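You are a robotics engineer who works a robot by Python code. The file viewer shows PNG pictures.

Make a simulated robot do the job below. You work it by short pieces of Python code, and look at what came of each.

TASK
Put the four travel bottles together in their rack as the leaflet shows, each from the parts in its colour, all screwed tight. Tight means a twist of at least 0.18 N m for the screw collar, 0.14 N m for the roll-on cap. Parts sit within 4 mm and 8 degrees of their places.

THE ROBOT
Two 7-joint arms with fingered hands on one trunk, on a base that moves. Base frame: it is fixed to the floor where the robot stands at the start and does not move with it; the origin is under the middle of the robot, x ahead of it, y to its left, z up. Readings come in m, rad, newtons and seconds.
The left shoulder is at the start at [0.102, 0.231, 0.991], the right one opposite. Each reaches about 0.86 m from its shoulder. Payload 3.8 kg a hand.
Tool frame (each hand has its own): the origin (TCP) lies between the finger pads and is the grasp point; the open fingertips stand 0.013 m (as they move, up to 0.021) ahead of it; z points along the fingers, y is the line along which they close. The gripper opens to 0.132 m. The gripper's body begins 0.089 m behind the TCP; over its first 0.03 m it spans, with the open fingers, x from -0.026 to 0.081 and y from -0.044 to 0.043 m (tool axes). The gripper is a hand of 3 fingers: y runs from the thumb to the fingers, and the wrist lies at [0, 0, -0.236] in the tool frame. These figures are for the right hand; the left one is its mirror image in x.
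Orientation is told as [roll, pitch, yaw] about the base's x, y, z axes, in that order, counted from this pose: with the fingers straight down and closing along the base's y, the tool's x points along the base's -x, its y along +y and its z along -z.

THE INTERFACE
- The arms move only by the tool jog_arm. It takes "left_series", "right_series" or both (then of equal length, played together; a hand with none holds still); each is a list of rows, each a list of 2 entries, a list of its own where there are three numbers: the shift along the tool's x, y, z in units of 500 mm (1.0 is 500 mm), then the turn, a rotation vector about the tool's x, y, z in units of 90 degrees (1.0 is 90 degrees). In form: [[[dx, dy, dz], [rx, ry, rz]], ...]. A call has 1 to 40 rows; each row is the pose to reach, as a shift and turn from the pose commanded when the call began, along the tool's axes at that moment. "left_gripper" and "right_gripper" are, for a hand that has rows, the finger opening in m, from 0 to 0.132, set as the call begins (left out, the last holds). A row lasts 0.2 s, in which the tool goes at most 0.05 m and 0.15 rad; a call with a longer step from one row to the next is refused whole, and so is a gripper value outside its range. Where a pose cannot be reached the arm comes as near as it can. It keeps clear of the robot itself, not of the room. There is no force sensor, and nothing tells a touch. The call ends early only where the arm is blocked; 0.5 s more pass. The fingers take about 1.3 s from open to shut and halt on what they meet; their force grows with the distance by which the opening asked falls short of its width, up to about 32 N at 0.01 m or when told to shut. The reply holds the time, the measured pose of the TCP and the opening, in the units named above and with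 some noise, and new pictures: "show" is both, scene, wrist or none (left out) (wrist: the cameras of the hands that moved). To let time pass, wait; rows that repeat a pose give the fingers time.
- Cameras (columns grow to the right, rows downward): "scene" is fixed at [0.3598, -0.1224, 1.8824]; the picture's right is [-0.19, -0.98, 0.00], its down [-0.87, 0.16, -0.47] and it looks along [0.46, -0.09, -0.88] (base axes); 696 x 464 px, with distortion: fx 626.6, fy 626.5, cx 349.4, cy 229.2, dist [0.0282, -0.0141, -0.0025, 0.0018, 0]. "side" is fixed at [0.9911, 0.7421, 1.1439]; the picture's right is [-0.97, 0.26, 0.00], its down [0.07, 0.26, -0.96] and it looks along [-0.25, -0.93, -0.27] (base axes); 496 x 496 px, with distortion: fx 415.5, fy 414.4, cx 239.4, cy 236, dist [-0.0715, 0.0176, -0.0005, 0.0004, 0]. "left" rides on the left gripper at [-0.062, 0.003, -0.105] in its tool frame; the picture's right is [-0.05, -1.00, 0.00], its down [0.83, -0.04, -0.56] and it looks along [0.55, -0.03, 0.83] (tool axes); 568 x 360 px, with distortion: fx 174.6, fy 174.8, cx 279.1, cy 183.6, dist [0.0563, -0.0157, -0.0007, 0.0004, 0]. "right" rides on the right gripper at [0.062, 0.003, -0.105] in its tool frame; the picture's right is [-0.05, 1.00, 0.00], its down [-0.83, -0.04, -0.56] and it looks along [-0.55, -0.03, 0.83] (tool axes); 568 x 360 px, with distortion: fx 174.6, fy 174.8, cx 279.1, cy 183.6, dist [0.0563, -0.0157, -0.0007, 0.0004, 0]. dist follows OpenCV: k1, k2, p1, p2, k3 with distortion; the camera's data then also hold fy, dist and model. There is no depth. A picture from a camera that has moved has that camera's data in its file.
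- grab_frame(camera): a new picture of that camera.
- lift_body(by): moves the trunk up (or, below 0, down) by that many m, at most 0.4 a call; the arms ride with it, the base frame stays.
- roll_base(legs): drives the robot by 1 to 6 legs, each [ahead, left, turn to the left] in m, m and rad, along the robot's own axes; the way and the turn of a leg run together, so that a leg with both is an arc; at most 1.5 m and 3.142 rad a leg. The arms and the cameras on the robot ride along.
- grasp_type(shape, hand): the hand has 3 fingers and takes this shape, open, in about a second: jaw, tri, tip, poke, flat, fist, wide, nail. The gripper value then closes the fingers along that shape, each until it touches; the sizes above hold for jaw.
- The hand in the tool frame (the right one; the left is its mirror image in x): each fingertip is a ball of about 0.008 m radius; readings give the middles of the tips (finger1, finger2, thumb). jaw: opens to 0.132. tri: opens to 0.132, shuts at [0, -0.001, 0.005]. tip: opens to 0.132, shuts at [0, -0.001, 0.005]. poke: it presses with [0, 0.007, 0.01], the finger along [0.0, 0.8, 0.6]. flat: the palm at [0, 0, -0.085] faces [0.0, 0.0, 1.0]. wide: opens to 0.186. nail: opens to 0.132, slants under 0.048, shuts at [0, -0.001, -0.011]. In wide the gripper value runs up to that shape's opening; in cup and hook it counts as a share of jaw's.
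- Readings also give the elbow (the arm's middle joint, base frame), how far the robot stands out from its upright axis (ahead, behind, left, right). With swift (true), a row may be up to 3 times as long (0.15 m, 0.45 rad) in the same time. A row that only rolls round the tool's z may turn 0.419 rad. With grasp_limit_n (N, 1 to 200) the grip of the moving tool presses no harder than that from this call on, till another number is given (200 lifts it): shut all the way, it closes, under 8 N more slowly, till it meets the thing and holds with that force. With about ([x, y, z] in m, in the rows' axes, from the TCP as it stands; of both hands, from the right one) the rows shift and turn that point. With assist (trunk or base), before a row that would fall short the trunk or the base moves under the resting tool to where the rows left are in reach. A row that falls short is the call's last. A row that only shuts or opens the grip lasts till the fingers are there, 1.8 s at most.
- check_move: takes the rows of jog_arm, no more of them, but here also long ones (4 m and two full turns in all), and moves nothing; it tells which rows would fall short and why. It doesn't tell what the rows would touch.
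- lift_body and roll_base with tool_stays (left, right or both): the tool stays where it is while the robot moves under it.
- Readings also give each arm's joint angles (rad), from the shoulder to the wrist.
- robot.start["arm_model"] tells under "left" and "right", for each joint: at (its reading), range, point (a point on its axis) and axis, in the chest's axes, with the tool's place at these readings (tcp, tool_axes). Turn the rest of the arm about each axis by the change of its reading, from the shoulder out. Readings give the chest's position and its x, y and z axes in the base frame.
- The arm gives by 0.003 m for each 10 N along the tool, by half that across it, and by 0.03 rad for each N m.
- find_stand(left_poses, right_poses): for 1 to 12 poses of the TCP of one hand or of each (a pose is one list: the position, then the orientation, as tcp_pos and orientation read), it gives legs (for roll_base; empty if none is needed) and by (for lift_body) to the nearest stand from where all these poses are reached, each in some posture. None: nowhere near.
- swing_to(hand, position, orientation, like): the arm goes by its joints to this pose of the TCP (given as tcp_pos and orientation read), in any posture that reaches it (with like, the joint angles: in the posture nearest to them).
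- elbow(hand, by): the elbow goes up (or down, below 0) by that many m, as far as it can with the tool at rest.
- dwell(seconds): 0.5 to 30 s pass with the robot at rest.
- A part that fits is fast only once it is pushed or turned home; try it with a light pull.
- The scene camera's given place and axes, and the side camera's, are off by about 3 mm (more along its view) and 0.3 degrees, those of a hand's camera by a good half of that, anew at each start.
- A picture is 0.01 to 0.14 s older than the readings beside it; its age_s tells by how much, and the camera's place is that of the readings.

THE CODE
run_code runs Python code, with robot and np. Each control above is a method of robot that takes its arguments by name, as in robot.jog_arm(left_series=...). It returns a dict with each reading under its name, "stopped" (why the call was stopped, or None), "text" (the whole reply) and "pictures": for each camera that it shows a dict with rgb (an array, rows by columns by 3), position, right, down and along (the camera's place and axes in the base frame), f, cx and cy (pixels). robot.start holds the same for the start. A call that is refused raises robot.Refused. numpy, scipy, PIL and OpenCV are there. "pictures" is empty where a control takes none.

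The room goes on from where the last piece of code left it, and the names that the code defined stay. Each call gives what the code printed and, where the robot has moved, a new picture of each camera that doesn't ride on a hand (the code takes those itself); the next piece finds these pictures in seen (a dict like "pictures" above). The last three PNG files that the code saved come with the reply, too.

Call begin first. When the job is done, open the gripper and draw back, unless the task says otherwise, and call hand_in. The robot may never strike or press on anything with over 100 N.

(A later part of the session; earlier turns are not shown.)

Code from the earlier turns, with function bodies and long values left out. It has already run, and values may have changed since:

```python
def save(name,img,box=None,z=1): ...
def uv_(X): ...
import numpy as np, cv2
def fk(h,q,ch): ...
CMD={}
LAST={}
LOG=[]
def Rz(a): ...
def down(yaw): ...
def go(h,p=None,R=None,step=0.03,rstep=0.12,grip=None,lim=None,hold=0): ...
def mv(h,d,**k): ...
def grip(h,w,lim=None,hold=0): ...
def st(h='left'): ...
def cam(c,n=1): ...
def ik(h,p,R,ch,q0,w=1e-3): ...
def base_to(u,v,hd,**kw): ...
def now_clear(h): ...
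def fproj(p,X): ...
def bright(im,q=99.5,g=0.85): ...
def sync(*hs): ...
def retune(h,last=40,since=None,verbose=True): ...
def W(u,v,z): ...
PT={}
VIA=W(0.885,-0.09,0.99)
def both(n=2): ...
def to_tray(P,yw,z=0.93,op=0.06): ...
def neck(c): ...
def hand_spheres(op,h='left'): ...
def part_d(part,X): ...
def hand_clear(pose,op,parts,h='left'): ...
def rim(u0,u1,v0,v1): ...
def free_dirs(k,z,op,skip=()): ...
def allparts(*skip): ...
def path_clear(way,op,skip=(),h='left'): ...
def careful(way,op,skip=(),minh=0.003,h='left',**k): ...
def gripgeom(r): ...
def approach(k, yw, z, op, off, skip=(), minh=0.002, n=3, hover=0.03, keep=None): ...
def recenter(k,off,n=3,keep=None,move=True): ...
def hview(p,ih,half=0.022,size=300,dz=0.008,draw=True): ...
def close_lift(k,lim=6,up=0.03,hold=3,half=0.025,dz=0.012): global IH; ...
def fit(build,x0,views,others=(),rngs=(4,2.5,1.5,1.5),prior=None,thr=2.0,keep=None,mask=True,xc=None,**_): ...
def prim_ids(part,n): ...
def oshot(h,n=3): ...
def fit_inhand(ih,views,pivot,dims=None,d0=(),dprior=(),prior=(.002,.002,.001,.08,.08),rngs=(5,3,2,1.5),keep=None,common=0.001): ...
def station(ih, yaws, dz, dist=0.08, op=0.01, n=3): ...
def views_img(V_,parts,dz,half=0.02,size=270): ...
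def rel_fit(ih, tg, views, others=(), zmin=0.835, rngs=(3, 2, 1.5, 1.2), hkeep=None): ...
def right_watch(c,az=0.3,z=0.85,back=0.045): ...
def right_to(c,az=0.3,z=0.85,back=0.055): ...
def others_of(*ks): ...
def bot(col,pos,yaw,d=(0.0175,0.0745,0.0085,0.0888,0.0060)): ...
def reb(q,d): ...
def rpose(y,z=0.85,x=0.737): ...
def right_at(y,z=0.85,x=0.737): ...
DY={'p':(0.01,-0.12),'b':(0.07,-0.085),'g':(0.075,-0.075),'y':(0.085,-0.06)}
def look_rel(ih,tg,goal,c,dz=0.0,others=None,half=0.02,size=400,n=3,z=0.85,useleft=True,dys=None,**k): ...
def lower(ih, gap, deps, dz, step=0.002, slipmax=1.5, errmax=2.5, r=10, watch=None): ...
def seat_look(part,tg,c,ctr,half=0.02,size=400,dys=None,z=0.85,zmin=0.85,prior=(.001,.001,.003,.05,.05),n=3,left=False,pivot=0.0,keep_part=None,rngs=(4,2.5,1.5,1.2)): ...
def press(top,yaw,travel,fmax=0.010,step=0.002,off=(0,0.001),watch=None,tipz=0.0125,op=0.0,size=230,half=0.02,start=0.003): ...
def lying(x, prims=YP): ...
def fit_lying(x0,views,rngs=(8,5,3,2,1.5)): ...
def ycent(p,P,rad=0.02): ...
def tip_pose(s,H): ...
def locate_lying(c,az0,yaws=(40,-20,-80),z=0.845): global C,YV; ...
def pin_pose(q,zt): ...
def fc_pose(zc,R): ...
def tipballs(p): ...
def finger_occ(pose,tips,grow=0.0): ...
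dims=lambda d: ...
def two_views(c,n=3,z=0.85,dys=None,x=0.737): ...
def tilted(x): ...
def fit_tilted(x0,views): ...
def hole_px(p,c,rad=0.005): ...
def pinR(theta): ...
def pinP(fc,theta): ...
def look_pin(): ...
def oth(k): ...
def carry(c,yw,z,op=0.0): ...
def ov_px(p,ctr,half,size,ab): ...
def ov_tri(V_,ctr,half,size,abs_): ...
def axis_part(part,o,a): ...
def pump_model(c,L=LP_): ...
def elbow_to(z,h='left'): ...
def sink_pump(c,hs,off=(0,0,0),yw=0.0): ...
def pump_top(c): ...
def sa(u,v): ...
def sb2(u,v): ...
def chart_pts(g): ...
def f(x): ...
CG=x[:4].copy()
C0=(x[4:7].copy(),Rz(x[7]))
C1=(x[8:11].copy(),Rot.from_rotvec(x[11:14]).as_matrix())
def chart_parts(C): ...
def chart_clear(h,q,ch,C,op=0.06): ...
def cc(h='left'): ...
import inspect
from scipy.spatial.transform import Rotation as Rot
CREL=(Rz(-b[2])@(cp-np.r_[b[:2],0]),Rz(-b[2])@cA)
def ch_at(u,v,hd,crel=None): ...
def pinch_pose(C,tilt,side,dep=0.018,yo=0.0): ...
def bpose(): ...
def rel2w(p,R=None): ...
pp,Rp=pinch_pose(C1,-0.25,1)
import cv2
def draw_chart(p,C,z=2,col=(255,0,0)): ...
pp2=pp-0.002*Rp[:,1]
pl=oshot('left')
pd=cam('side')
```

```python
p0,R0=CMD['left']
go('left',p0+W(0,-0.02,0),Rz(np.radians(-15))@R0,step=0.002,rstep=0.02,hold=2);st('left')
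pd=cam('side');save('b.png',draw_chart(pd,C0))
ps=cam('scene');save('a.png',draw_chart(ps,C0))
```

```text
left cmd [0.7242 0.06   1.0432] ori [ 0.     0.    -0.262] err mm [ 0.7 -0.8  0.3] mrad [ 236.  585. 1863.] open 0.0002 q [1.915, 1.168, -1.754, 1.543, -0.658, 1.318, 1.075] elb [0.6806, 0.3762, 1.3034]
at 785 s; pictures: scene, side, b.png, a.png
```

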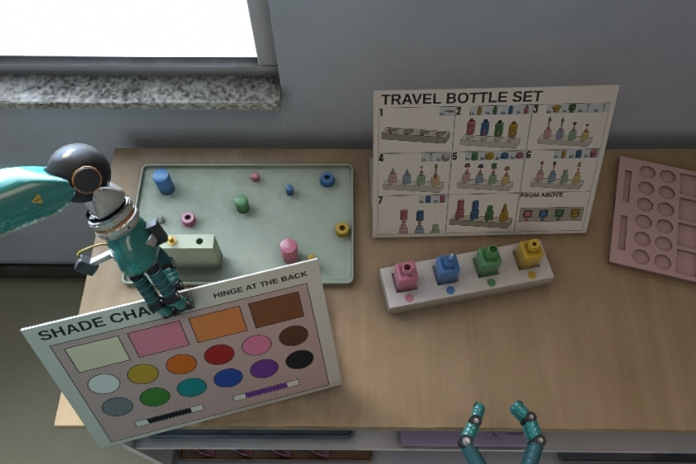

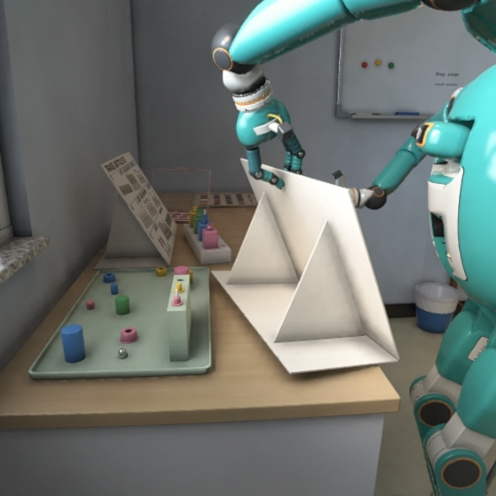

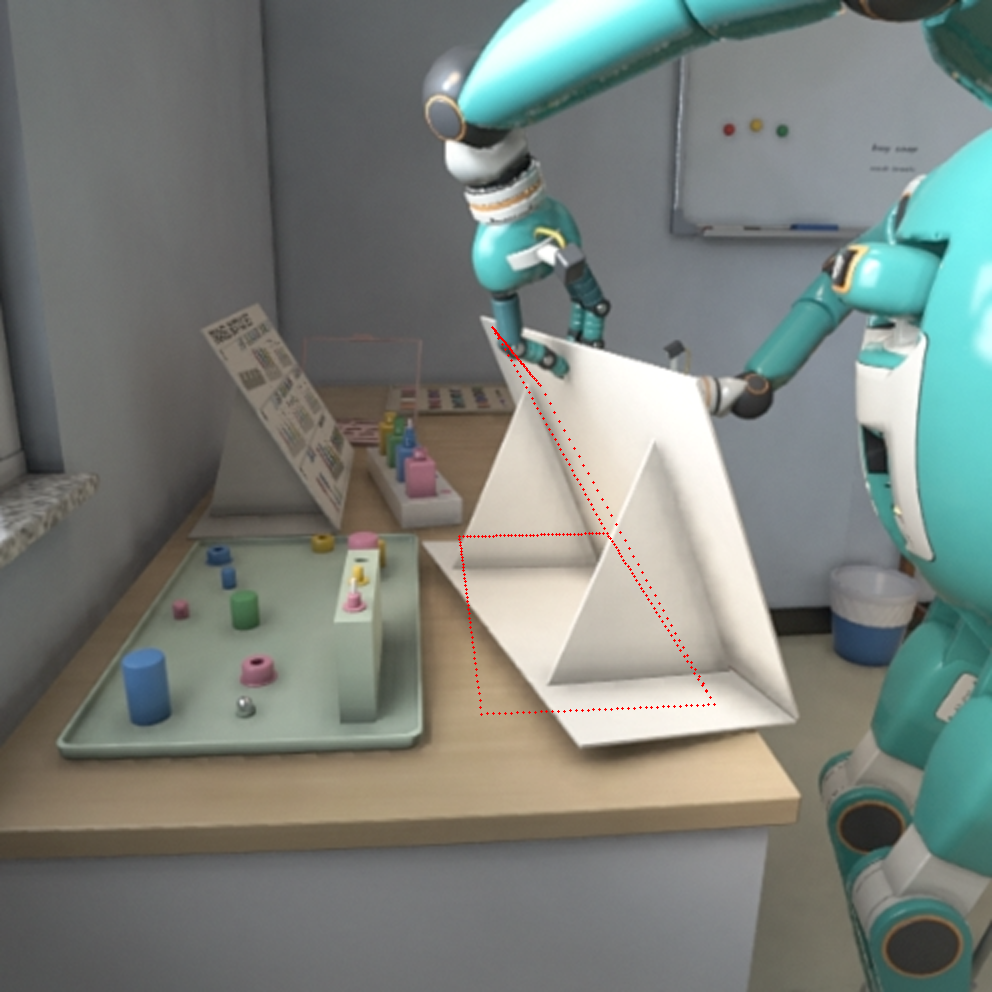

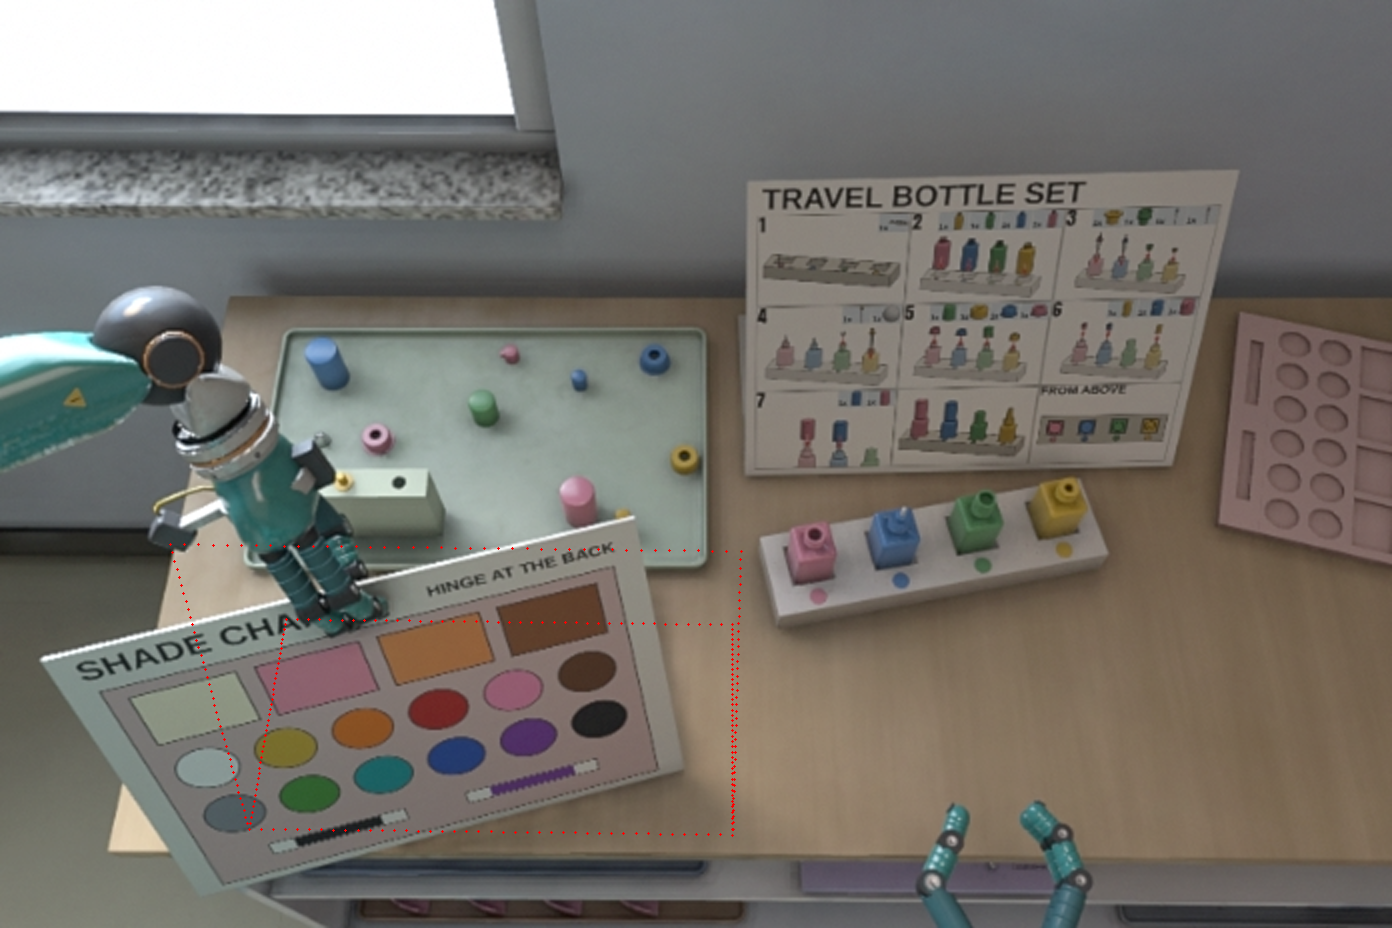

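```python
R0=np.diag([-1.,1.,-1.])
LOG.pop()
import types,dis
def _globs(co):
    s={i.argval for i in dis.get_instructions(co) if i.opname=='LOAD_GLOBAL'}
    for c_ in co.co_consts:
        if isinstance(c_,types.CodeType): s|=_globs(c_)
    return s
def used_globals():
    d={}
    for n_,f_ in list(globals().items()):
        if isinstance(f_,types.FunctionType) and f_.__globals__ is globals():
            for g_ in _globs(f_.__code__):
                if g_ in globals() and not callable(globals()[g_]) and not isinstance(globals()[g_],types.ModuleType): d.setdefault(g_,[]).append(n_)
    return d
for k_,v_ in used_globals().items(): print(k_,type(globals()[k_]).__name__,v_[:6])
st('left')
```

```text
U ndarray ['uv_', 'base_to', 'prism_d', 'W', 'line_uz']
V ndarray ['uv_', 'base_to', 'prism_d', 'W']
R0 ndarray ['o2R', 'R2o', 'down']
AMn dict ['fk', 'ik']
LAST dict ['meas', 'upd', 'st', 'base_to', 'now_clear', 'predict']
SY dict ['sync', 'retune', 'swing']
LOG list ['sync', 'play', 'retune', 'swing']
CMD dict ['sync', 'rows_for', 'play', 'go', 'mv', 'grip']
robot Robot ['play', 'cam', 'base_to', 'chk', 'swing', 'elbow_to']
OBS dict ['clear', 'hand_clear']
ey ndarray ['lp']
nn ndarray ['lp']
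TL ndarray ['lp']
ex ndarray ['lp']
NOM dict ['src', 'blend']
c ndarray ['ff']
i int ['ff']
E list ['ff']
ok bool ['ff']
X ndarray ['ff']
MOUNT dict ['fix', 'station']
Z ndarray ['W', 'overlay', 'upright_for', 'lying', 'pinR', 'ov_px']
off ndarray ['s_']
S0 dict ['s_']
ZT float ['cyl1']
PT dict ['oth', 'bestviews', 'top', 'pick_bottle', 'free_dirs', 'allparts']
SV list ['bestviews']
RK ndarray ['bottle_pose', 'rack_shift', 'hole_fit', 'bot_in_rack', 'hover_bottle', 'insert_bottle']
RG ndarray ['rack_shift']
HOLE dict ['hole_fit', 'bot_in_rack', 'to_rack', 'hover_bottle', 'look_bottle', 'insert_bottle']
ZF float64 ['bot_in_rack', 'insert_bottle']
VIA ndarray ['to_tray', 'to_rack', 'carry']
IH dict ['pick_bottle', 'look_bottle', 'close_lift', 'carry', 'sink_pump']
BY dict ['pick_bottle']
FIXT tuple ['pick_bottle', 'approach', 'recenter']
ASM dict ['look_bottle', 'insert_bottle', 'neck', 'allparts', 'look_rel', 'others_of']
YT float ['rim']
RIM dict ['free_dirs', 'allparts']
RST tuple ['station']
DY dict ['look_rel', 'seat_look', 'two_views']
ROP float ['right_to', 'right_at']
F ndarray ['tip_pose']
sdir ndarray ['tip_pose', 'pin_pose']
tipm ndarray ['tip_pose']
yw float64 ['tip_pose', 'pin_pose']
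C tuple ['locate_lying']
YV list ['locate_lying']
PIN ndarray ['pin_pose', 'pinP']
fc_t ndarray ['fc_pose']
spot ndarray ['fc_pose']
YPR list ['tilted']
N ndarray ['fit_tilted']
far ndarray ['pinR']
pl_ ndarray ['pinR', 'look_pin']
Mt ndarray ['pinR']
FC ndarray ['look_pin']
qT dict ['look_pin']
aT ndarray ['look_pin']
Y_ ndarray ['axis_part', 'chart_parts']
CG ndarray ['chart_parts', 'pinch_pose', 'draw_chart']
C1 tuple ['cc']
CREL tuple ['ch_at']
left cmd [0.7242 0.06   1.0432] ori [0.487 0.246 1.712] err mm [ 0.7 -0.8  0.3] mrad [ 1. -0.  4.] open 0.0002 q [1.915, 1.168, -1.754, 1.543, -0.658, 1.318, 1.075] elb [0.6806, 0.3762, 1.3034]
at 785 s; pictures: none, as the robot has not moved
```

```python
PROT={k_:globals()[k_] for k_ in 'U V R0 Z Y_ RK RG VIA ZT ZF YT DY ROP CG PT ASM OBS RIM HOLE MOUNT FIXT RST CMD LAST LOG SY AMn NOM S0 W OFF2 ZB'.split()}
def guard():
    for k_,v_ in PROT.items():
        if globals()[k_] is not v_: print('RESTORED',k_);globals()[k_]=v_
pf,Rf=pinch_pose(C0,-0.25,1);print(uv_(pf),uv_(CMD['left'][0]))
pa_,Ra_=CMD['left']
go('left',pa_+W(0.004,-0.025,0),Rz(np.radians(-10))@Ra_,step=0.002,rstep=0.02)
pa_,Ra_=CMD['left']
go('left',W(uv_(pf)[0]-0.022,uv_(pf)[1],pa_[2]),Rz(np.radians(-4))@Ra_,step=0.003,rstep=0.02,hold=2);st('left')
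pd=cam('side');save('b.png',draw_chart(pd,C0))
ps=cam('scene');save('a.png',draw_chart(ps,C0))
```

```text
[0.736  0.1244 1.029 ] [0.7004 0.1935 1.0432]
left cmd [ 0.7247 -0.0104  1.0432] ori [0.487 0.246 1.468] err mm [ 0.4 -0.3  0.3] mrad [-2. -4.  2.] open 0.0002 q [1.895, 0.871, -1.691, 1.232, -0.656, 1.487, 0.899] elb [0.6884, 0.2853, 1.2825]
at 791 s; pictures: scene, side, b.png, a.png
```

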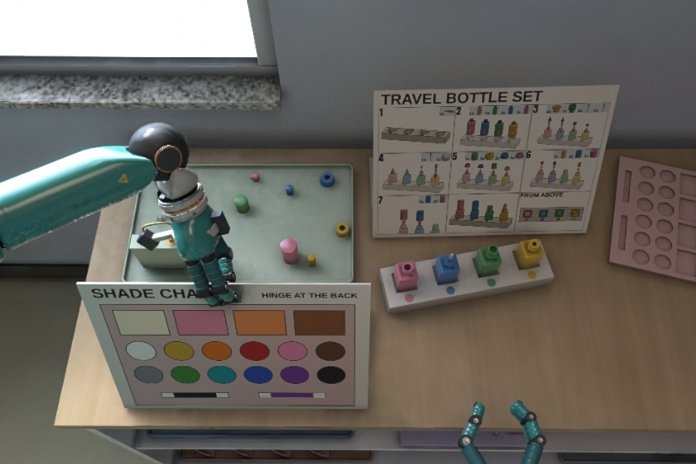

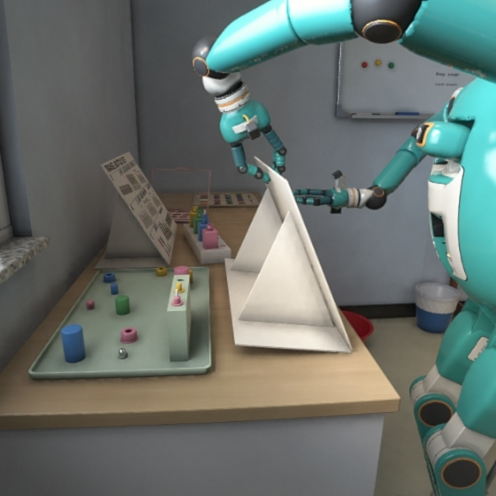

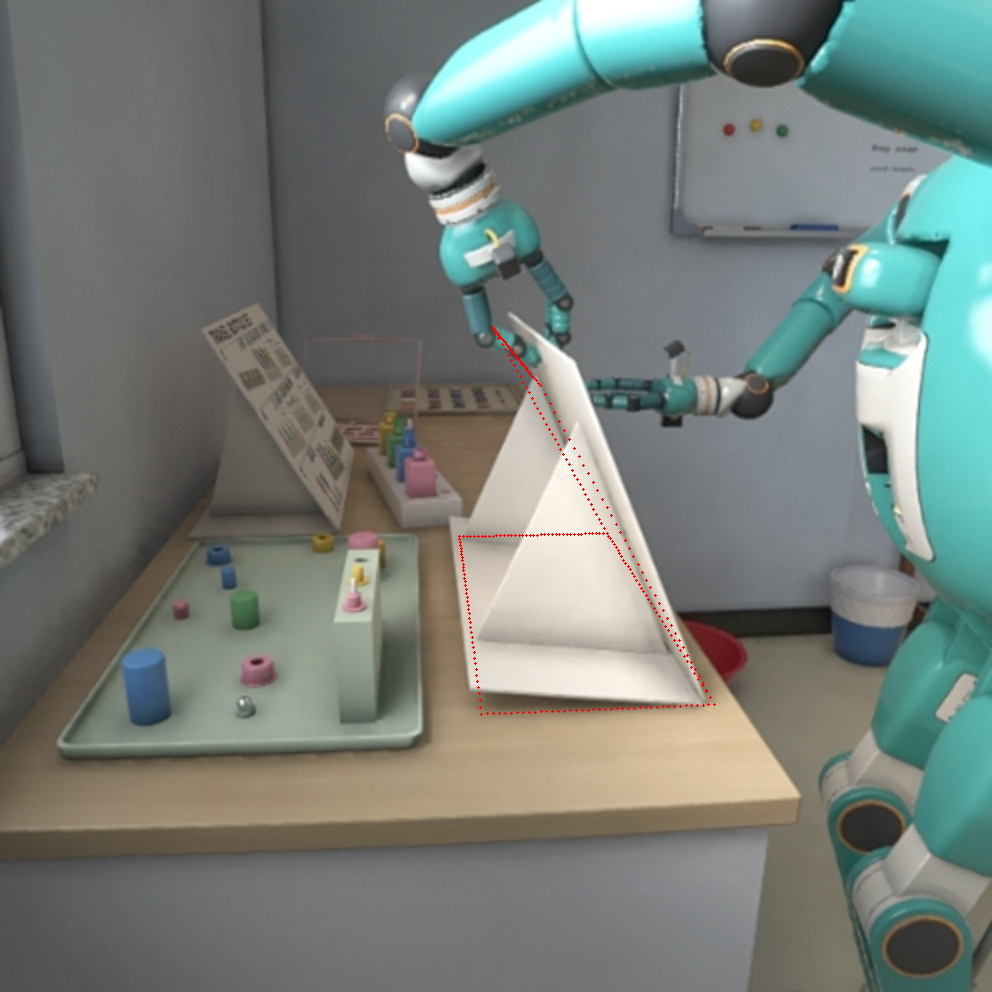

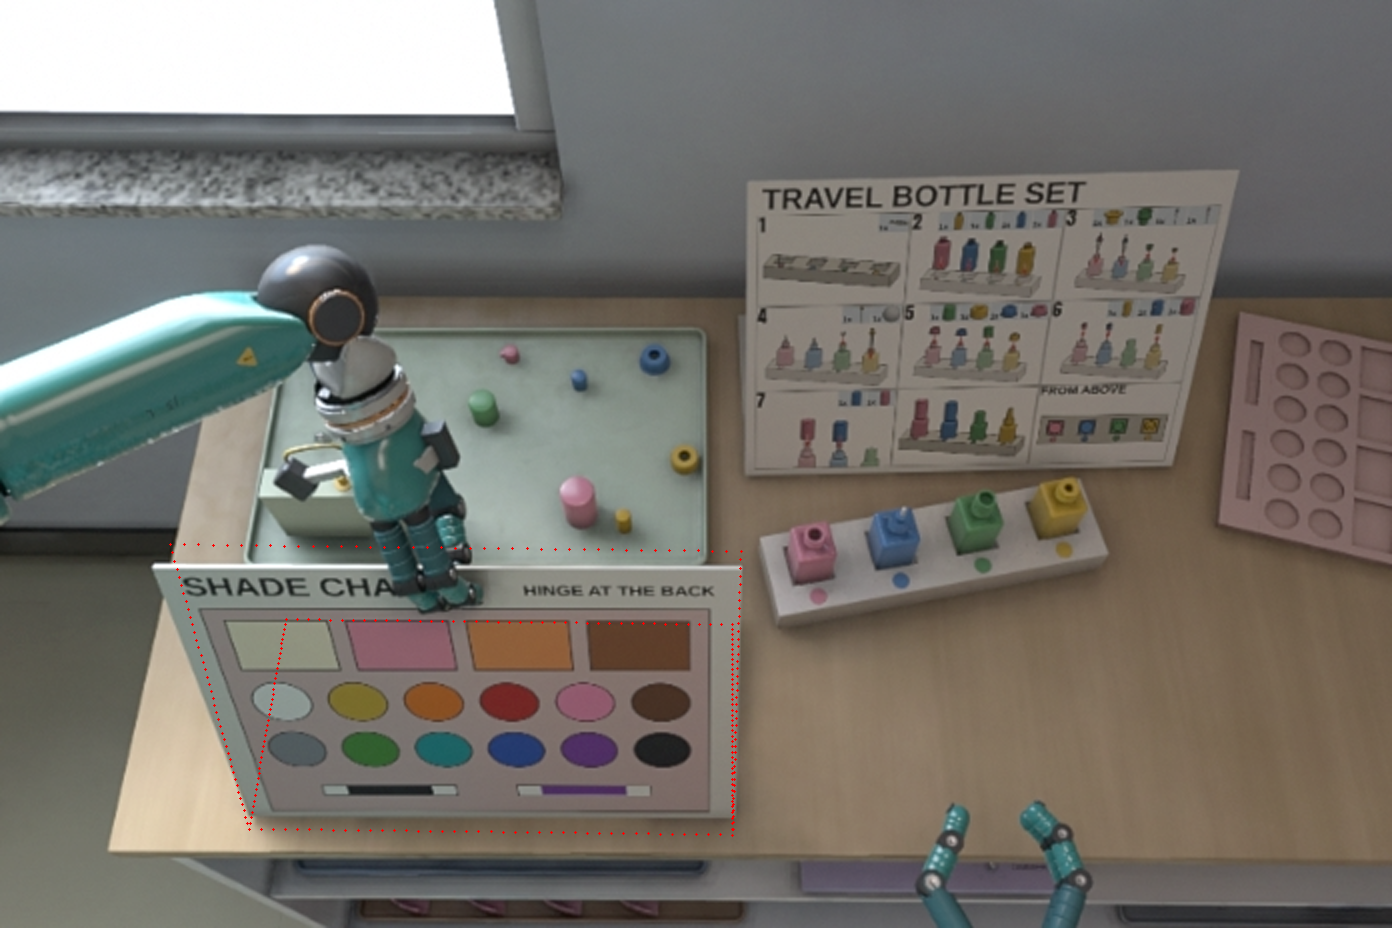

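```python
pa_,Ra_=CMD['left']
go('left',W(uv_(pf)[0]-0.002,uv_(pf)[1]-0.002,1.030),Rz(np.radians(-0.5))@Ra_,step=0.002,rstep=0.02,hold=2);st('left')
pd=cam('side');save('b.png',draw_chart(pd,C0))
ps=cam('scene');save('a.png',draw_chart(ps,C0))
```

```text
left cmd [ 0.744  -0.0161  1.03  ] ori [0.487 0.246 1.459] err mm [0.8 0.4 1.5] mrad [-2. -1.  2.] open 0.0002 q [1.862, 0.806, -1.688, 1.091, -0.663, 1.536, 0.831] elb [0.6927, 0.2664, 1.2673]
at 795 s; pictures: scene, side, b.png, a.png
```

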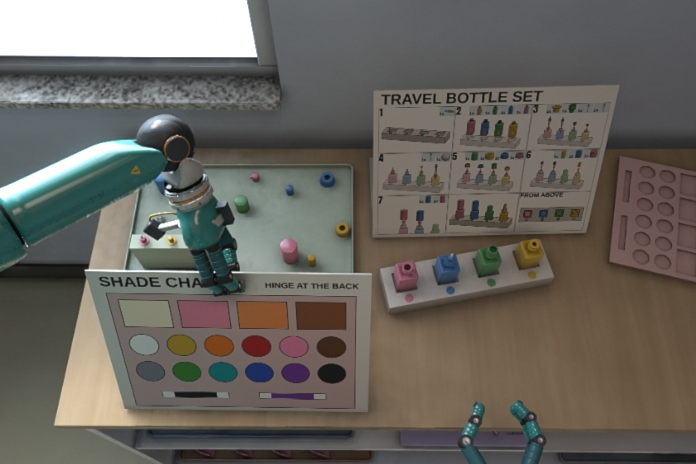

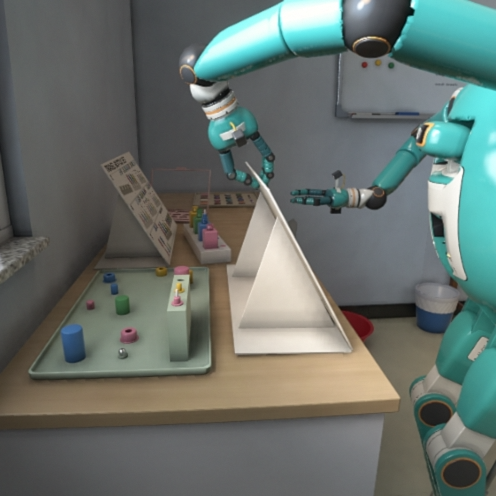

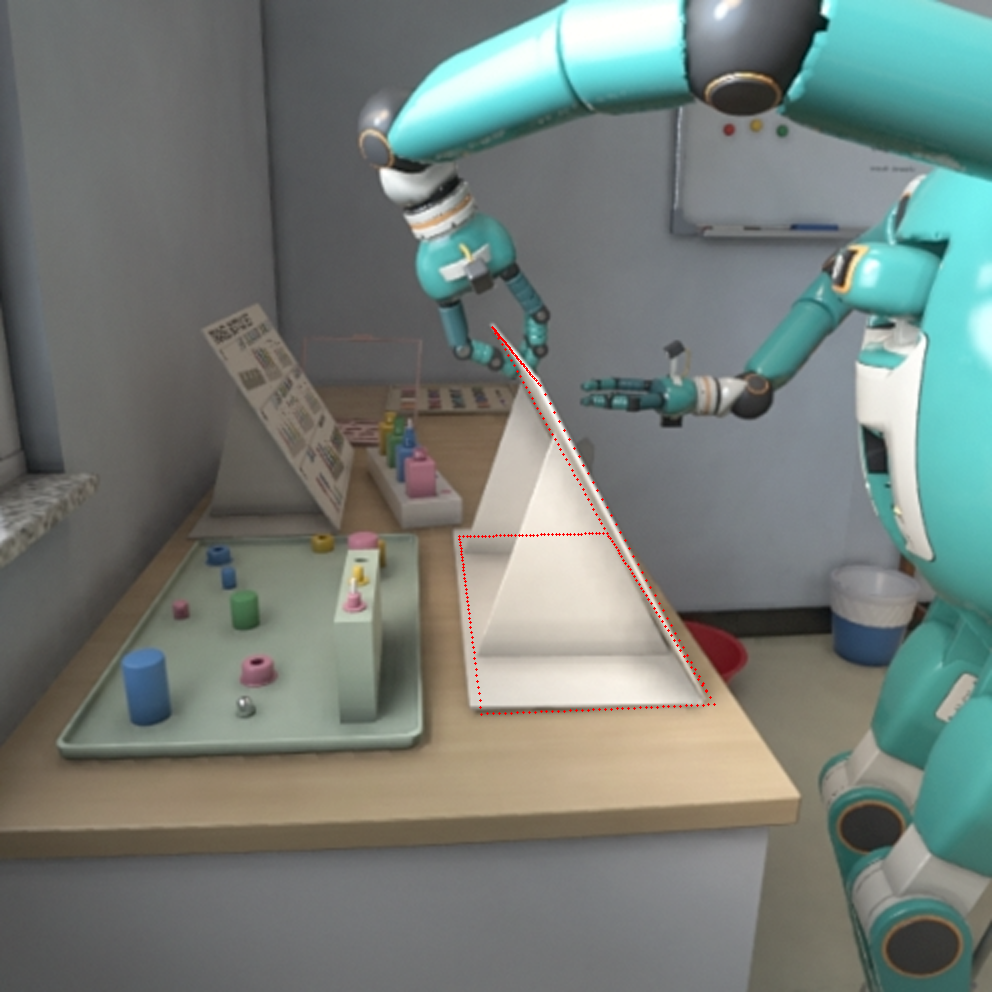

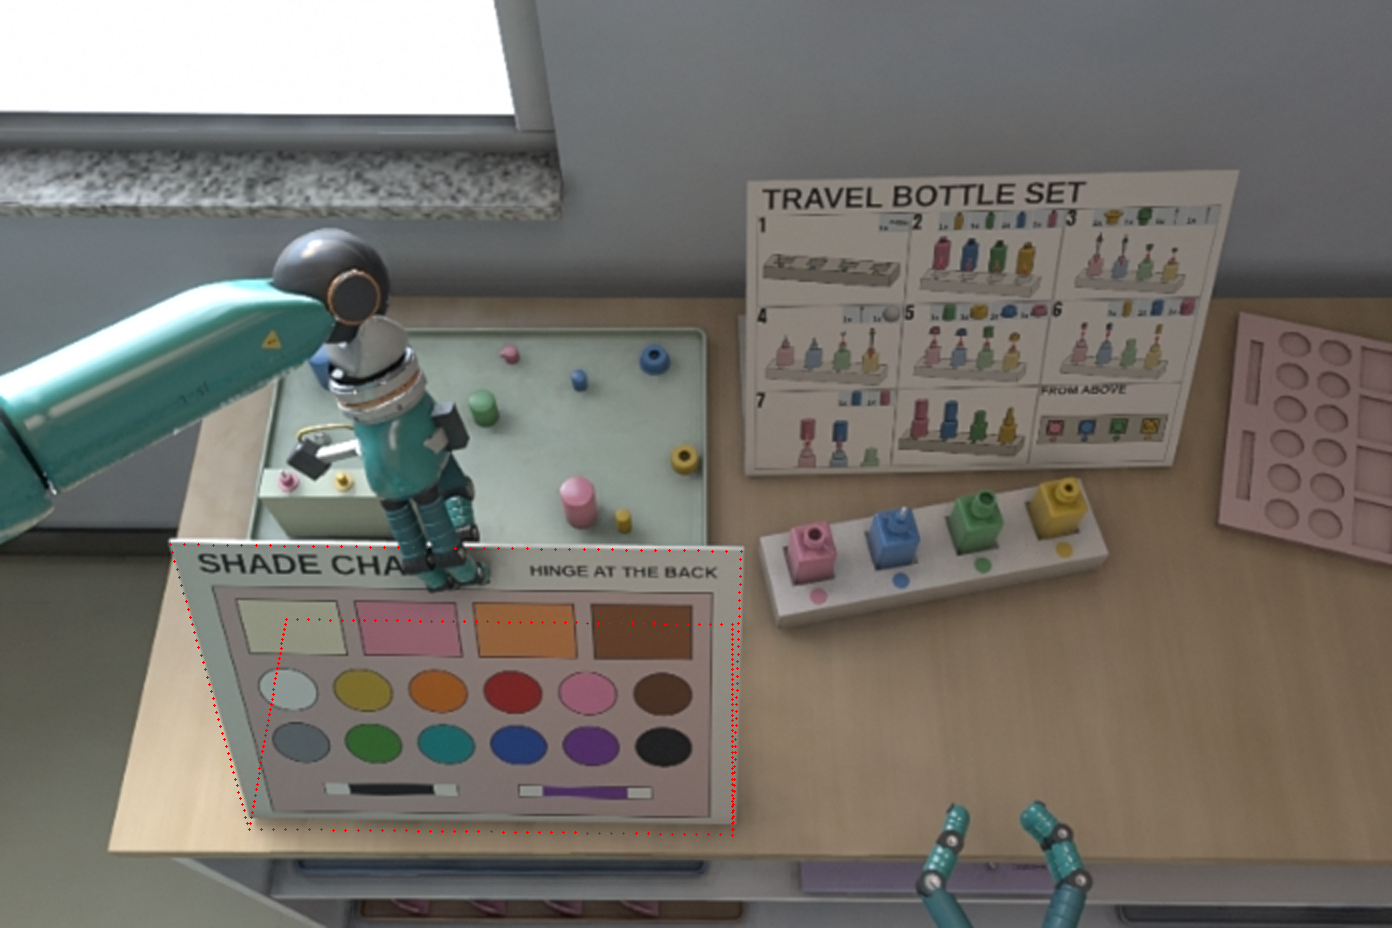

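```python
mv('left',W(-0.001,0,-0.0025),step=0.001,hold=2);st('left')
grip('left',0.0,lim=4,hold=2)
grip('left',0.04,hold=2)
pa_,Ra_=CMD['left']
go('left',pa_-0.055*Ra_[:,2],Ra_,step=0.01);st('left')
C1=C0;print(cc())
pd=cam('side');save('b.png',draw_chart(pd,C0))
ps=cam('scene');save('a.png',draw_chart(ps,C0))
```

```text
left cmd [ 0.743  -0.0159  1.0275] ori [0.487 0.246 1.459] err mm [ 1.4 -0.1  0.8] mrad [-0.  1.  2.] open 0.0002 q [1.861, 0.808, -1.689, 1.101, -0.665, 1.529, 0.833] elb [0.6918, 0.2634, 1.2666]
left cmd [ 0.7699 -0.007   1.0746] ori [0.487 0.246 1.459] err mm [-0.9  0.4 -0.3] mrad [-1. -0. -1.] open 0.0389 q [1.904, 0.78, -1.669, 0.922, -0.654, 1.686, 0.782] elb [0.6873, 0.2552, 1.2772]
(0.025, 'tip')
at 800 s; pictures: scene, side, b.png, a.png
```

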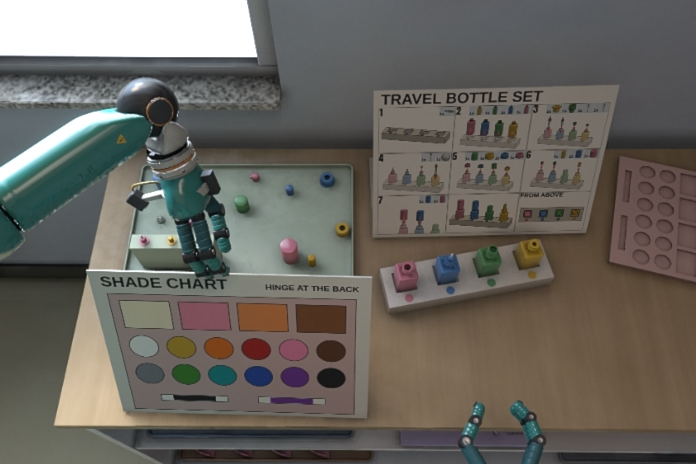

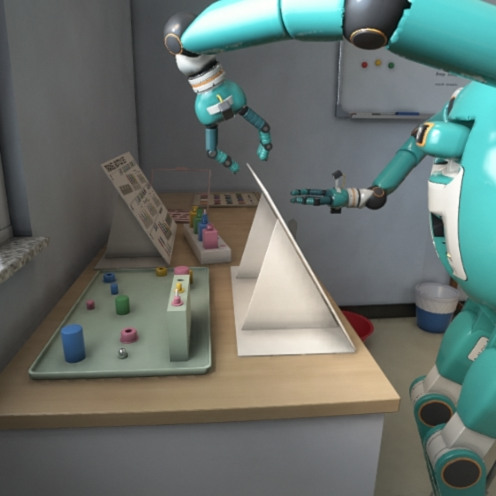

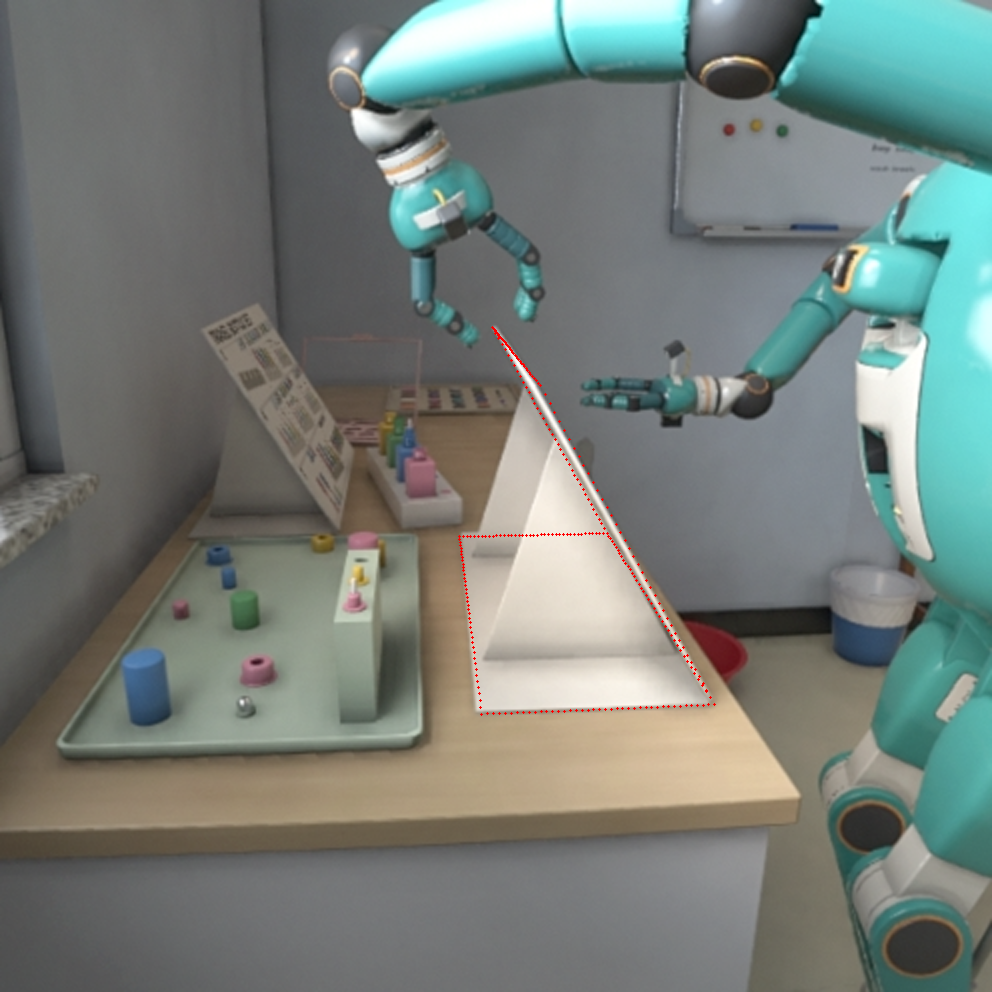

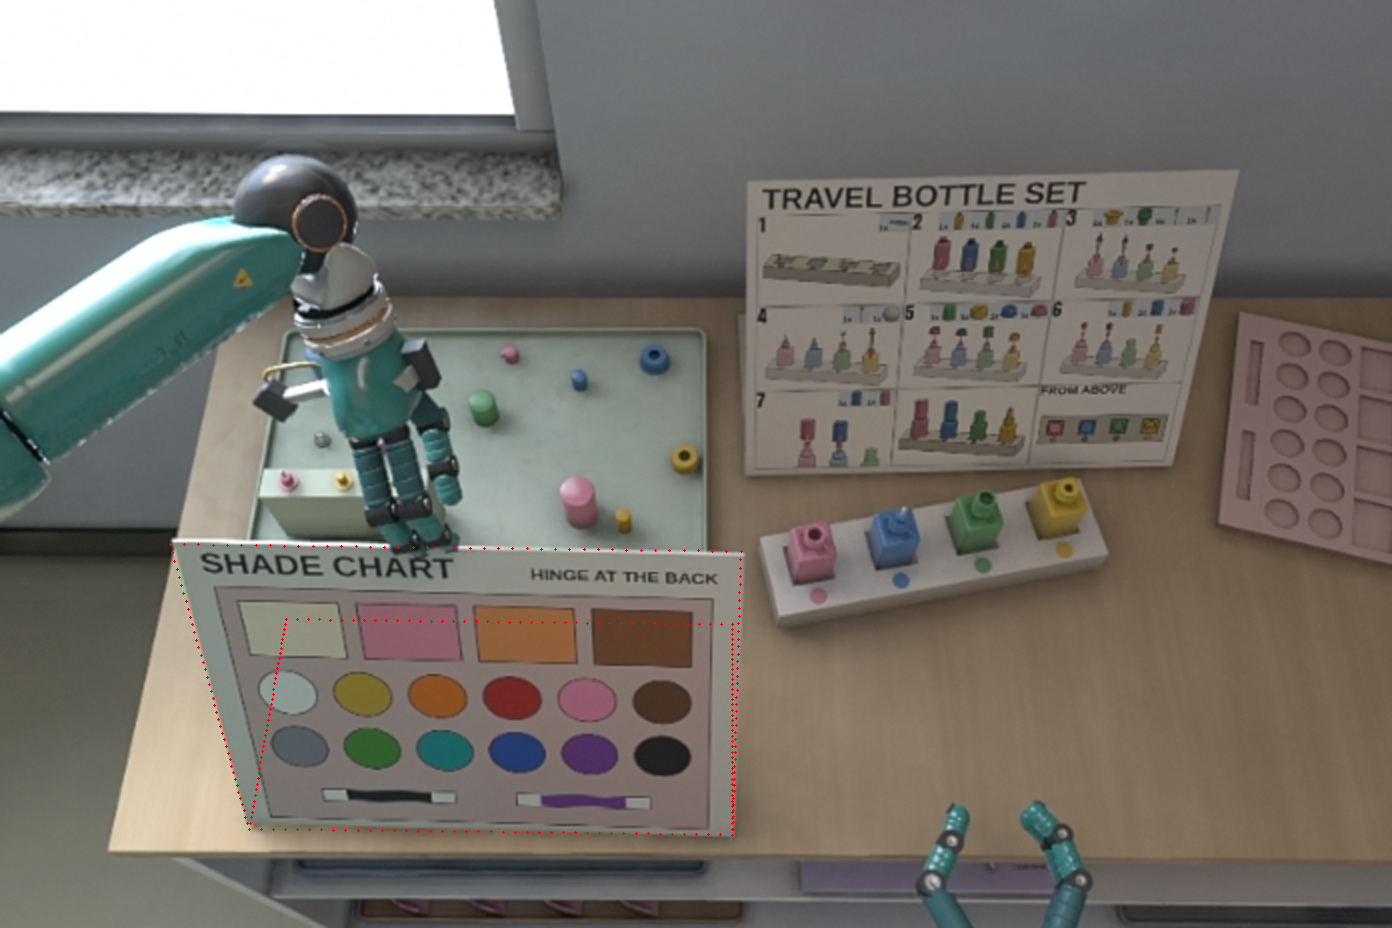

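```python
print(robot.start['chest position'],robot.start['chest axes'],robot.start['trunk travel left (down, up)'])
def crel_at(z):
    c0=np.array(robot.start['chest position']);A0=np.array(robot.start['chest axes']).T
    t=(z-CREL[0][2])/(c0[2]-CREL[0][2])
    rv=Rot.from_matrix(CREL[1]).as_rotvec()*(1-t)+Rot.from_matrix(A0).as_rotvec()*t
    return (CREL[0]*(1-t)+c0*t,Rot.from_rotvec(rv).as_matrix())
print(crel_at(1.125))
def swivel_family(p,R,ch,q0,h='left'):
    # solutions with different elbow heights
    out=[]
    for d in(-0.6,-0.3,0,0.3,0.6):
        qq=np.array(q0,float).copy();qq[0]+=d;qq[2]-=d*0.5
        q,e=ik(h,p,R,ch,qq)
        if e<5e-4: out.append(q)
    return out
def sing(q,ch,h='left'):
    o=fk(h,q,ch);a=o[3];return np.degrees(np.arccos(abs(a[0]@a[2])))
TG={'ppump':(PT['ppump']['pos'],0.894),'ppumpU':(PT['ppump']['pos'],1.005),'ball':(PT['ball']['pos'],0.80),'pcol':(PT['pcol']['pos'],0.80),'bcap':(PT['bcap']['pos'],0.82),
    'phead':(PT['phead']['pos'],0.80),'bcol':(PT['bcol']['pos'],0.80),'ybulb':(PT['ybulb']['pos'],0.81),'rp':(neck('p'),0.89),'ry':(neck('y'),0.89),'ryU':(neck('y'),1.0)}
def evalstand(u,v,hd,zc,keys):
    ch=ch_at(u,v,hd,crel_at(zc));o={}
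    for k_ in keys:
        P_,z_=TG[k_];p_=np.r_[P_[:2],z_]
        q,e=ik('left',p_,down(0.5),ch,np.array([2.1,1.2,-1.7,1.4,-0.9,1.4,0.2]))
        if e>5e-4: o[k_]=None;continue
        o[k_]=(round(sing(q,ch)),round(q[3],1),round(fk('left',q,ch)[2][3][2],2),chart_clear('left',q,ch,C0,0.03)[0])
    return o
for stn in[(0.307,-0.077,-0.969),(0.307,0.03,-0.8),(0.307,0.1,-0.8),(0.307,0.15,-0.7),(0.307,0.2,-0.8),(0.307,0.2,-0.6)]:
    print(stn);print('   ',evalstand(*stn,1.125,TG.keys()))
```

```text
[0.0601, 0.0008, 0.9729] [[0.8262, 0.0, -0.5634], [0.0, 1.0, 0.0], [0.5634, 0.0, 0.8262]] [-0.269, 0.213]
(array([0.005 , 0.0006, 1.125 ]), array([[ 0.9636, -0.001 ,  0.2672],
       [ 0.0008,  1.    ,  0.0007],
       [-0.2672, -0.0005,  0.9636]]))
(0.307, -0.077, -0.969)
    {'ppump': (36, np.float64(1.7), np.float64(1.22), 0.075), 'ppumpU': (38, np.float64(1.6), np.float64(1.22), 0.082), 'ball': (6, np.float64(1.2), np.float64(1.21), 0.078), 'pcol': (7, np.float64(1.3), np.float64(1.21), 0.079), 'bcap': (10, np.float64(0.6), np.float64(1.15), 0.051), 'phead': (15, np.float64(0.9), np.float64(1.16), 0.06), 'bcol': (26, np.float64(1.0), np.float64(1.16), 0.057), 'ybulb': (0, np.float64(2.0), np.float64(1.21), 0.063), 'rp': (21, np.float64(2.0), np.float64(1.23), 0.064), 'ry': (64, np.float64(1.0), np.float64(1.2), 0.091), 'ryU': (62, np.float64(1.0), np.float64(1.25), 0.127)}
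(0.307, 0.03, -0.8)
    {'ppump': (14, np.float64(1.8), np.float64(1.22), 0.086), 'ppumpU': (17, np.float64(1.8), np.float64(1.22), 0.082), 'ball': (8, np.float64(1.4), np.float64(1.2), 0.076), 'pcol': (11, np.float64(1.4), np.float64(1.2), 0.075), 'bcap': (20, np.float64(0.9), np.float64(1.16), 0.063), 'phead': (41, np.float64(0.7), np.float64(1.13), 0.035), 'bcol': None, 'ybulb': (32, np.float64(1.8), np.float64(1.2), 0.064), 'rp': (55, np.float64(1.5), np.float64(1.23), 0.064), 'ry': None, 'ryU': None}
(0.307, 0.1, -0.8)
    {'ppump': (7, np.float64(1.9), np.float64(1.22), 0.091), 'ppumpU': (10, np.float64(1.9), np.float64(1.23), 0.082), 'ball': (12, np.float64(1.4), np.float64(1.19), 0.093), 'pcol': (17, np.float64(1.5), np.float64(1.19), 0.085), 'bcap': (24, np.float64(1.0), np.float64(1.17), 0.072), 'phead': (50, np.float64(0.6), np.float64(1.12), 0.025), 'bcol': None, 'ybulb': (43, np.float64(1.6), np.float64(1.19), 0.064), 'rp': (68, np.float64(1.2), np.float64(1.21), 0.064), 'ry': None, 'ryU': None}
(0.307, 0.15, -0.7)
    {'ppump': (9, np.float64(1.9), np.float64(1.23), 0.091), 'ppumpU': (6, np.float64(1.8), np.float64(1.24), 0.082), 'ball': (26, np.float64(1.4), np.float64(1.18), 0.098), 'pcol': (32, np.float64(1.3), np.float64(1.18), 0.085), 'bcap': (38, np.float64(0.9), np.float64(1.15), 0.073), 'phead': None, 'bcol': None, 'ybulb': (61, np.float64(1.3), np.float64(1.18), 0.06), 'rp': (89, np.float64(0.7), np.float64(1.17), 0.058), 'ry': None, 'ryU': None}
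(0.307, 0.2, -0.8)
    {'ppump': (6, np.float64(1.9), np.float64(1.23), 0.091), 'ppumpU': (3, np.float64(1.9), np.float64(1.24), 0.082), 'ball': (22, np.float64(1.5), np.float64(1.19), 0.115), 'pcol': (29, np.float64(1.4), np.float64(1.18), 0.101), 'bcap': (32, np.float64(1.0), np.float64(1.16), 0.095), 'phead': None, 'bcol': None, 'ybulb': (60, np.float64(1.3), np.float64(1.17), 0.064), 'rp': (81, np.float64(0.3), np.float64(1.14), 0.04), 'ry': None, 'ryU': None}
(0.307, 0.2, -0.6)
    {'ppump': (26, np.float64(1.7), np.float64(1.23), 0.091), 'ppumpU': (23, np.float64(1.7), np.float64(1.26), 0.082), 'ball': (41, np.float64(1.2), np.float64(1.17), 0.1), 'pcol': (48, np.float64(1.2), np.float64(1.16), 0.079), 'bcap': (57, np.float64(0.6), np.float64(1.12), 0.059), 'phead': None, 'bcol': None, 'ybulb': (80, np.float64(0.9), np.float64(1.15), 0.034), 'rp': None, 'ry': None, 'ryU': None}
at 800 s; pictures: none, as the robot has not moved
```

```python
pa_,Ra_=CMD['left']
go('left',pa_+np.array([0,0,0.05]),Ra_,step=0.02);st('left')
go('left',W(0.78,0.16,1.125),down(1.4),step=0.02,rstep=0.08);LAST['yaw']=1.4;st('left');print(cc())
base_to(0.25,0.11,-0.75);print(LAST['r']['stopped'],cc(),now_clear('left'),now_clear('right'))
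base_to(0.305,0.09,-0.969);print(LAST['r']['stopped'],cc(),now_clear('left'),now_clear('right'))
sync();st('left');st('right');print(uv_(CMD['left'][0]),uv_(CMD['right'][0]))
```

```text
left cmd [ 0.7699 -0.007   1.1246] ori [0.487 0.246 1.459] err mm [ 1.4  0.2 -0.6] mrad [-3. -2.  2.] open 0.0389 q [1.969, 0.761, -1.646, 0.829, -0.641, 1.796, 0.798] elb [0.6774, 0.2464, 1.2996]
left cmd [0.7962 0.0123 1.125 ] ori [0.  0.  1.4] err mm [ 0.9  0.  -0.2] mrad [ 1.  1. -1.] open 0.0391 q [2.173, 0.864, -1.813, 1.248, -0.981, 1.515, 0.986] elb [0.6543, 0.2747, 1.3604]
(0.055, 'tip')
base uv [0.2529 0.113 ] -0.754
None (0.056, 'tip') (0.053, 'chart', 'tip') (0.303, 'chart', 'fing')
base uv [0.3049 0.0881] -0.97
None (0.089, 'tip') (0.089, 'chart', 'tip') (0.369, 'chart', 'fing')
left cmd [ 0.7453 -0.3219  1.125 ] ori [0.002 0.001 0.878] err mm [0. 0. 0.] mrad [0. 0. 0.] open 0.0391 q [2.173, 0.866, -1.813, 1.25, -0.981, 1.513, 0.988] elb [0.7535, -0.0221, 1.3644]
right cmd [ 0.3033 -0.5149  0.9199] ori [-1.379  1.57   1.043] err mm [0. 0. 0.] mrad [0. 0. 0.] open 0.0412 q [0.154, 1.377, -0.843, 2.119, 1.827, 0.817, 0.801] elb [-0.114, -0.3175, 1.0908]
[ 0.7921 -0.1778  1.125 ] [ 0.3937 -0.4496  0.9199]
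at 806 s; pictures: scene, side
```

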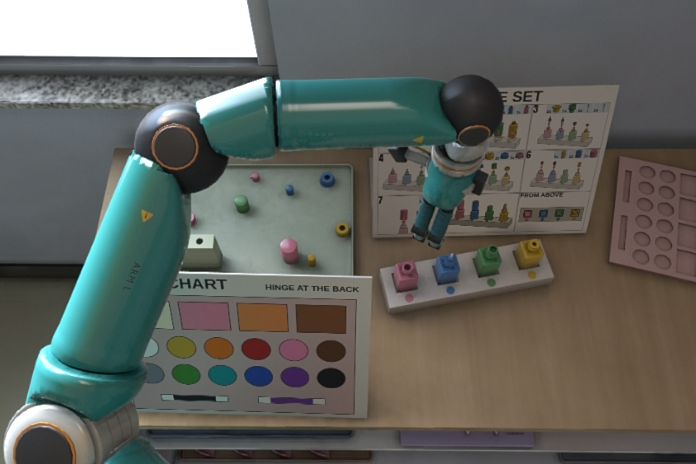

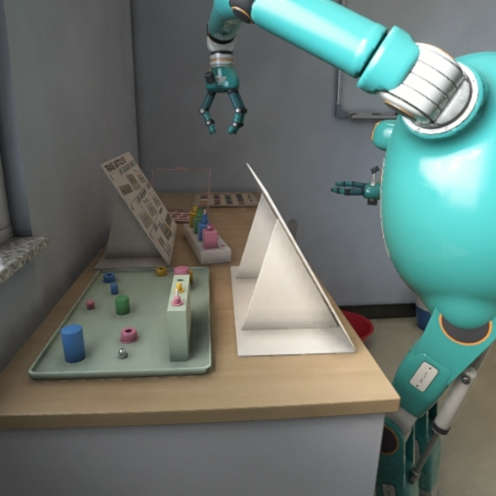

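```python
def brief(f):
    out=[]
    for i_ in dis.get_instructions(f):
        if i_.opname in('LOAD_GLOBAL','LOAD_FAST','LOAD_CONST','LOAD_ATTR','LOAD_METHOD','STORE_FAST','LOAD_DEREF','COMPARE_OP','STORE_GLOBAL','BINARY_OP','LOAD_FAST_LOAD_FAST','STORE_DEREF','KW_NAMES'):
            a_=i_.argrepr.replace('NULL + ','').replace(' + NULL','').replace('NULL|self + ','').replace(' + NULL|self','')
            out.append(('->' if i_.opname.startswith('STORE') else '')+(a_[:22]))
        elif i_.opname.startswith('CALL'): out.append('()')
        elif 'JUMP_IF' in i_.opname: out.append('IF')
        elif i_.opname.startswith('RETURN'): out.append('RET')
        elif i_.opname=='POP_TOP': out.append(';')
    print(f.__name__,':',' '.join(out),'\n')
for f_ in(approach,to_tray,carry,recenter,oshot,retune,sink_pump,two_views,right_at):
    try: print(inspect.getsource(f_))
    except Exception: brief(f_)
print(VIA,uv_(np.r_[VIA[:2],0]),DY)
```

```text
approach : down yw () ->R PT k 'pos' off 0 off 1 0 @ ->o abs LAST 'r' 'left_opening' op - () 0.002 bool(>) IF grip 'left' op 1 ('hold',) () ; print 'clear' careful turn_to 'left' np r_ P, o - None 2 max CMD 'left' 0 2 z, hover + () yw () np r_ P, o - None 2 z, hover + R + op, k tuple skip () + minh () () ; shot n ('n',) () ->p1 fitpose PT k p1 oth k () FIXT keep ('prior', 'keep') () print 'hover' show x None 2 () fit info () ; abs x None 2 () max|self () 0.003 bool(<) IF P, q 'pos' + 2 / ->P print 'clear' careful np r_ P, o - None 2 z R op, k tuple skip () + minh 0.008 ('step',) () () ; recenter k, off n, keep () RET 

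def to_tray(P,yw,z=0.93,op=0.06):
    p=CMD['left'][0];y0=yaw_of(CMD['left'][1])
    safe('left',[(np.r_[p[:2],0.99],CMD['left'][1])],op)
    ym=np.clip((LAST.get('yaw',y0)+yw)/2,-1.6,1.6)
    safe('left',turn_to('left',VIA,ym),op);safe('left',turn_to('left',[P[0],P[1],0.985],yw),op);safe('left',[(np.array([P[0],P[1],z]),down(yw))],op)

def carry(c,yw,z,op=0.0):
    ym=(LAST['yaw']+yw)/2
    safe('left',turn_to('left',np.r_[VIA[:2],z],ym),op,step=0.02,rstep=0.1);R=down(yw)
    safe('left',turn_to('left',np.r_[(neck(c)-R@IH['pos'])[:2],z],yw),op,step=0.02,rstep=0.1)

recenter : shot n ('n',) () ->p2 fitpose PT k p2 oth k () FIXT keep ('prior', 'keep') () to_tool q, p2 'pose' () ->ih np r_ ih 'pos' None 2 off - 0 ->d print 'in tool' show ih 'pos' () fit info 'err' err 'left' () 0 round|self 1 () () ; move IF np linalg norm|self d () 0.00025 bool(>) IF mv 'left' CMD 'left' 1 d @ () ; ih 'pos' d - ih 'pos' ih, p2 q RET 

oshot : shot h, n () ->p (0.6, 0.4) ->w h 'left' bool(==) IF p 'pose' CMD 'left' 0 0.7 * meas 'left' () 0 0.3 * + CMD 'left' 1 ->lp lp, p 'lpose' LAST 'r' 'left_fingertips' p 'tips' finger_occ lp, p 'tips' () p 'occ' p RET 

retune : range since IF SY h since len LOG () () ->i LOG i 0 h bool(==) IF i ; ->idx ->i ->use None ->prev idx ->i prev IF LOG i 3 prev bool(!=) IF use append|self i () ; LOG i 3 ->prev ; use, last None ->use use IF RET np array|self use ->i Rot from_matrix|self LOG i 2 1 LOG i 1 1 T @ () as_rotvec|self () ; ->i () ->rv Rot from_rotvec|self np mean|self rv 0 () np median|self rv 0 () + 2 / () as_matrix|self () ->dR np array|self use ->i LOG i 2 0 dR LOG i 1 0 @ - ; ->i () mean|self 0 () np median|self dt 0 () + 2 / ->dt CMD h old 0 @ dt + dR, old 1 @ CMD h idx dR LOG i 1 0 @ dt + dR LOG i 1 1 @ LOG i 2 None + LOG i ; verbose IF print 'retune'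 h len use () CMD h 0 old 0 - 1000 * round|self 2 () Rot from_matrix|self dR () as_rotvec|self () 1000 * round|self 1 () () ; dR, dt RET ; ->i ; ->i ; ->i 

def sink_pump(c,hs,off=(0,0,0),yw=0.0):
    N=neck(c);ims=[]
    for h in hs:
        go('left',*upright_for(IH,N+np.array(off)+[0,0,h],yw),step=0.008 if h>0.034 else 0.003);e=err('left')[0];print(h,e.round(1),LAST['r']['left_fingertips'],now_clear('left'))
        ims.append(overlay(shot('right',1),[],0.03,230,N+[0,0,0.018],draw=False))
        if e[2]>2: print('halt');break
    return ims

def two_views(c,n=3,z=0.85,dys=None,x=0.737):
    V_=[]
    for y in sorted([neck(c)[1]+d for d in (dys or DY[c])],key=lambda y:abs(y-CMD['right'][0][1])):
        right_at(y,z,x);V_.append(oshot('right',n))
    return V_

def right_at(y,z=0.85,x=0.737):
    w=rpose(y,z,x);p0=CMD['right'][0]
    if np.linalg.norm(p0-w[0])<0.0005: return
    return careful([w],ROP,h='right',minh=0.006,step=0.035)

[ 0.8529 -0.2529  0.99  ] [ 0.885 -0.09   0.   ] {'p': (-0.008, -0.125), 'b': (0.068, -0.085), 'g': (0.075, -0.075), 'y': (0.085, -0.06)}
at 806 s; pictures: none, as the robot has not moved
```

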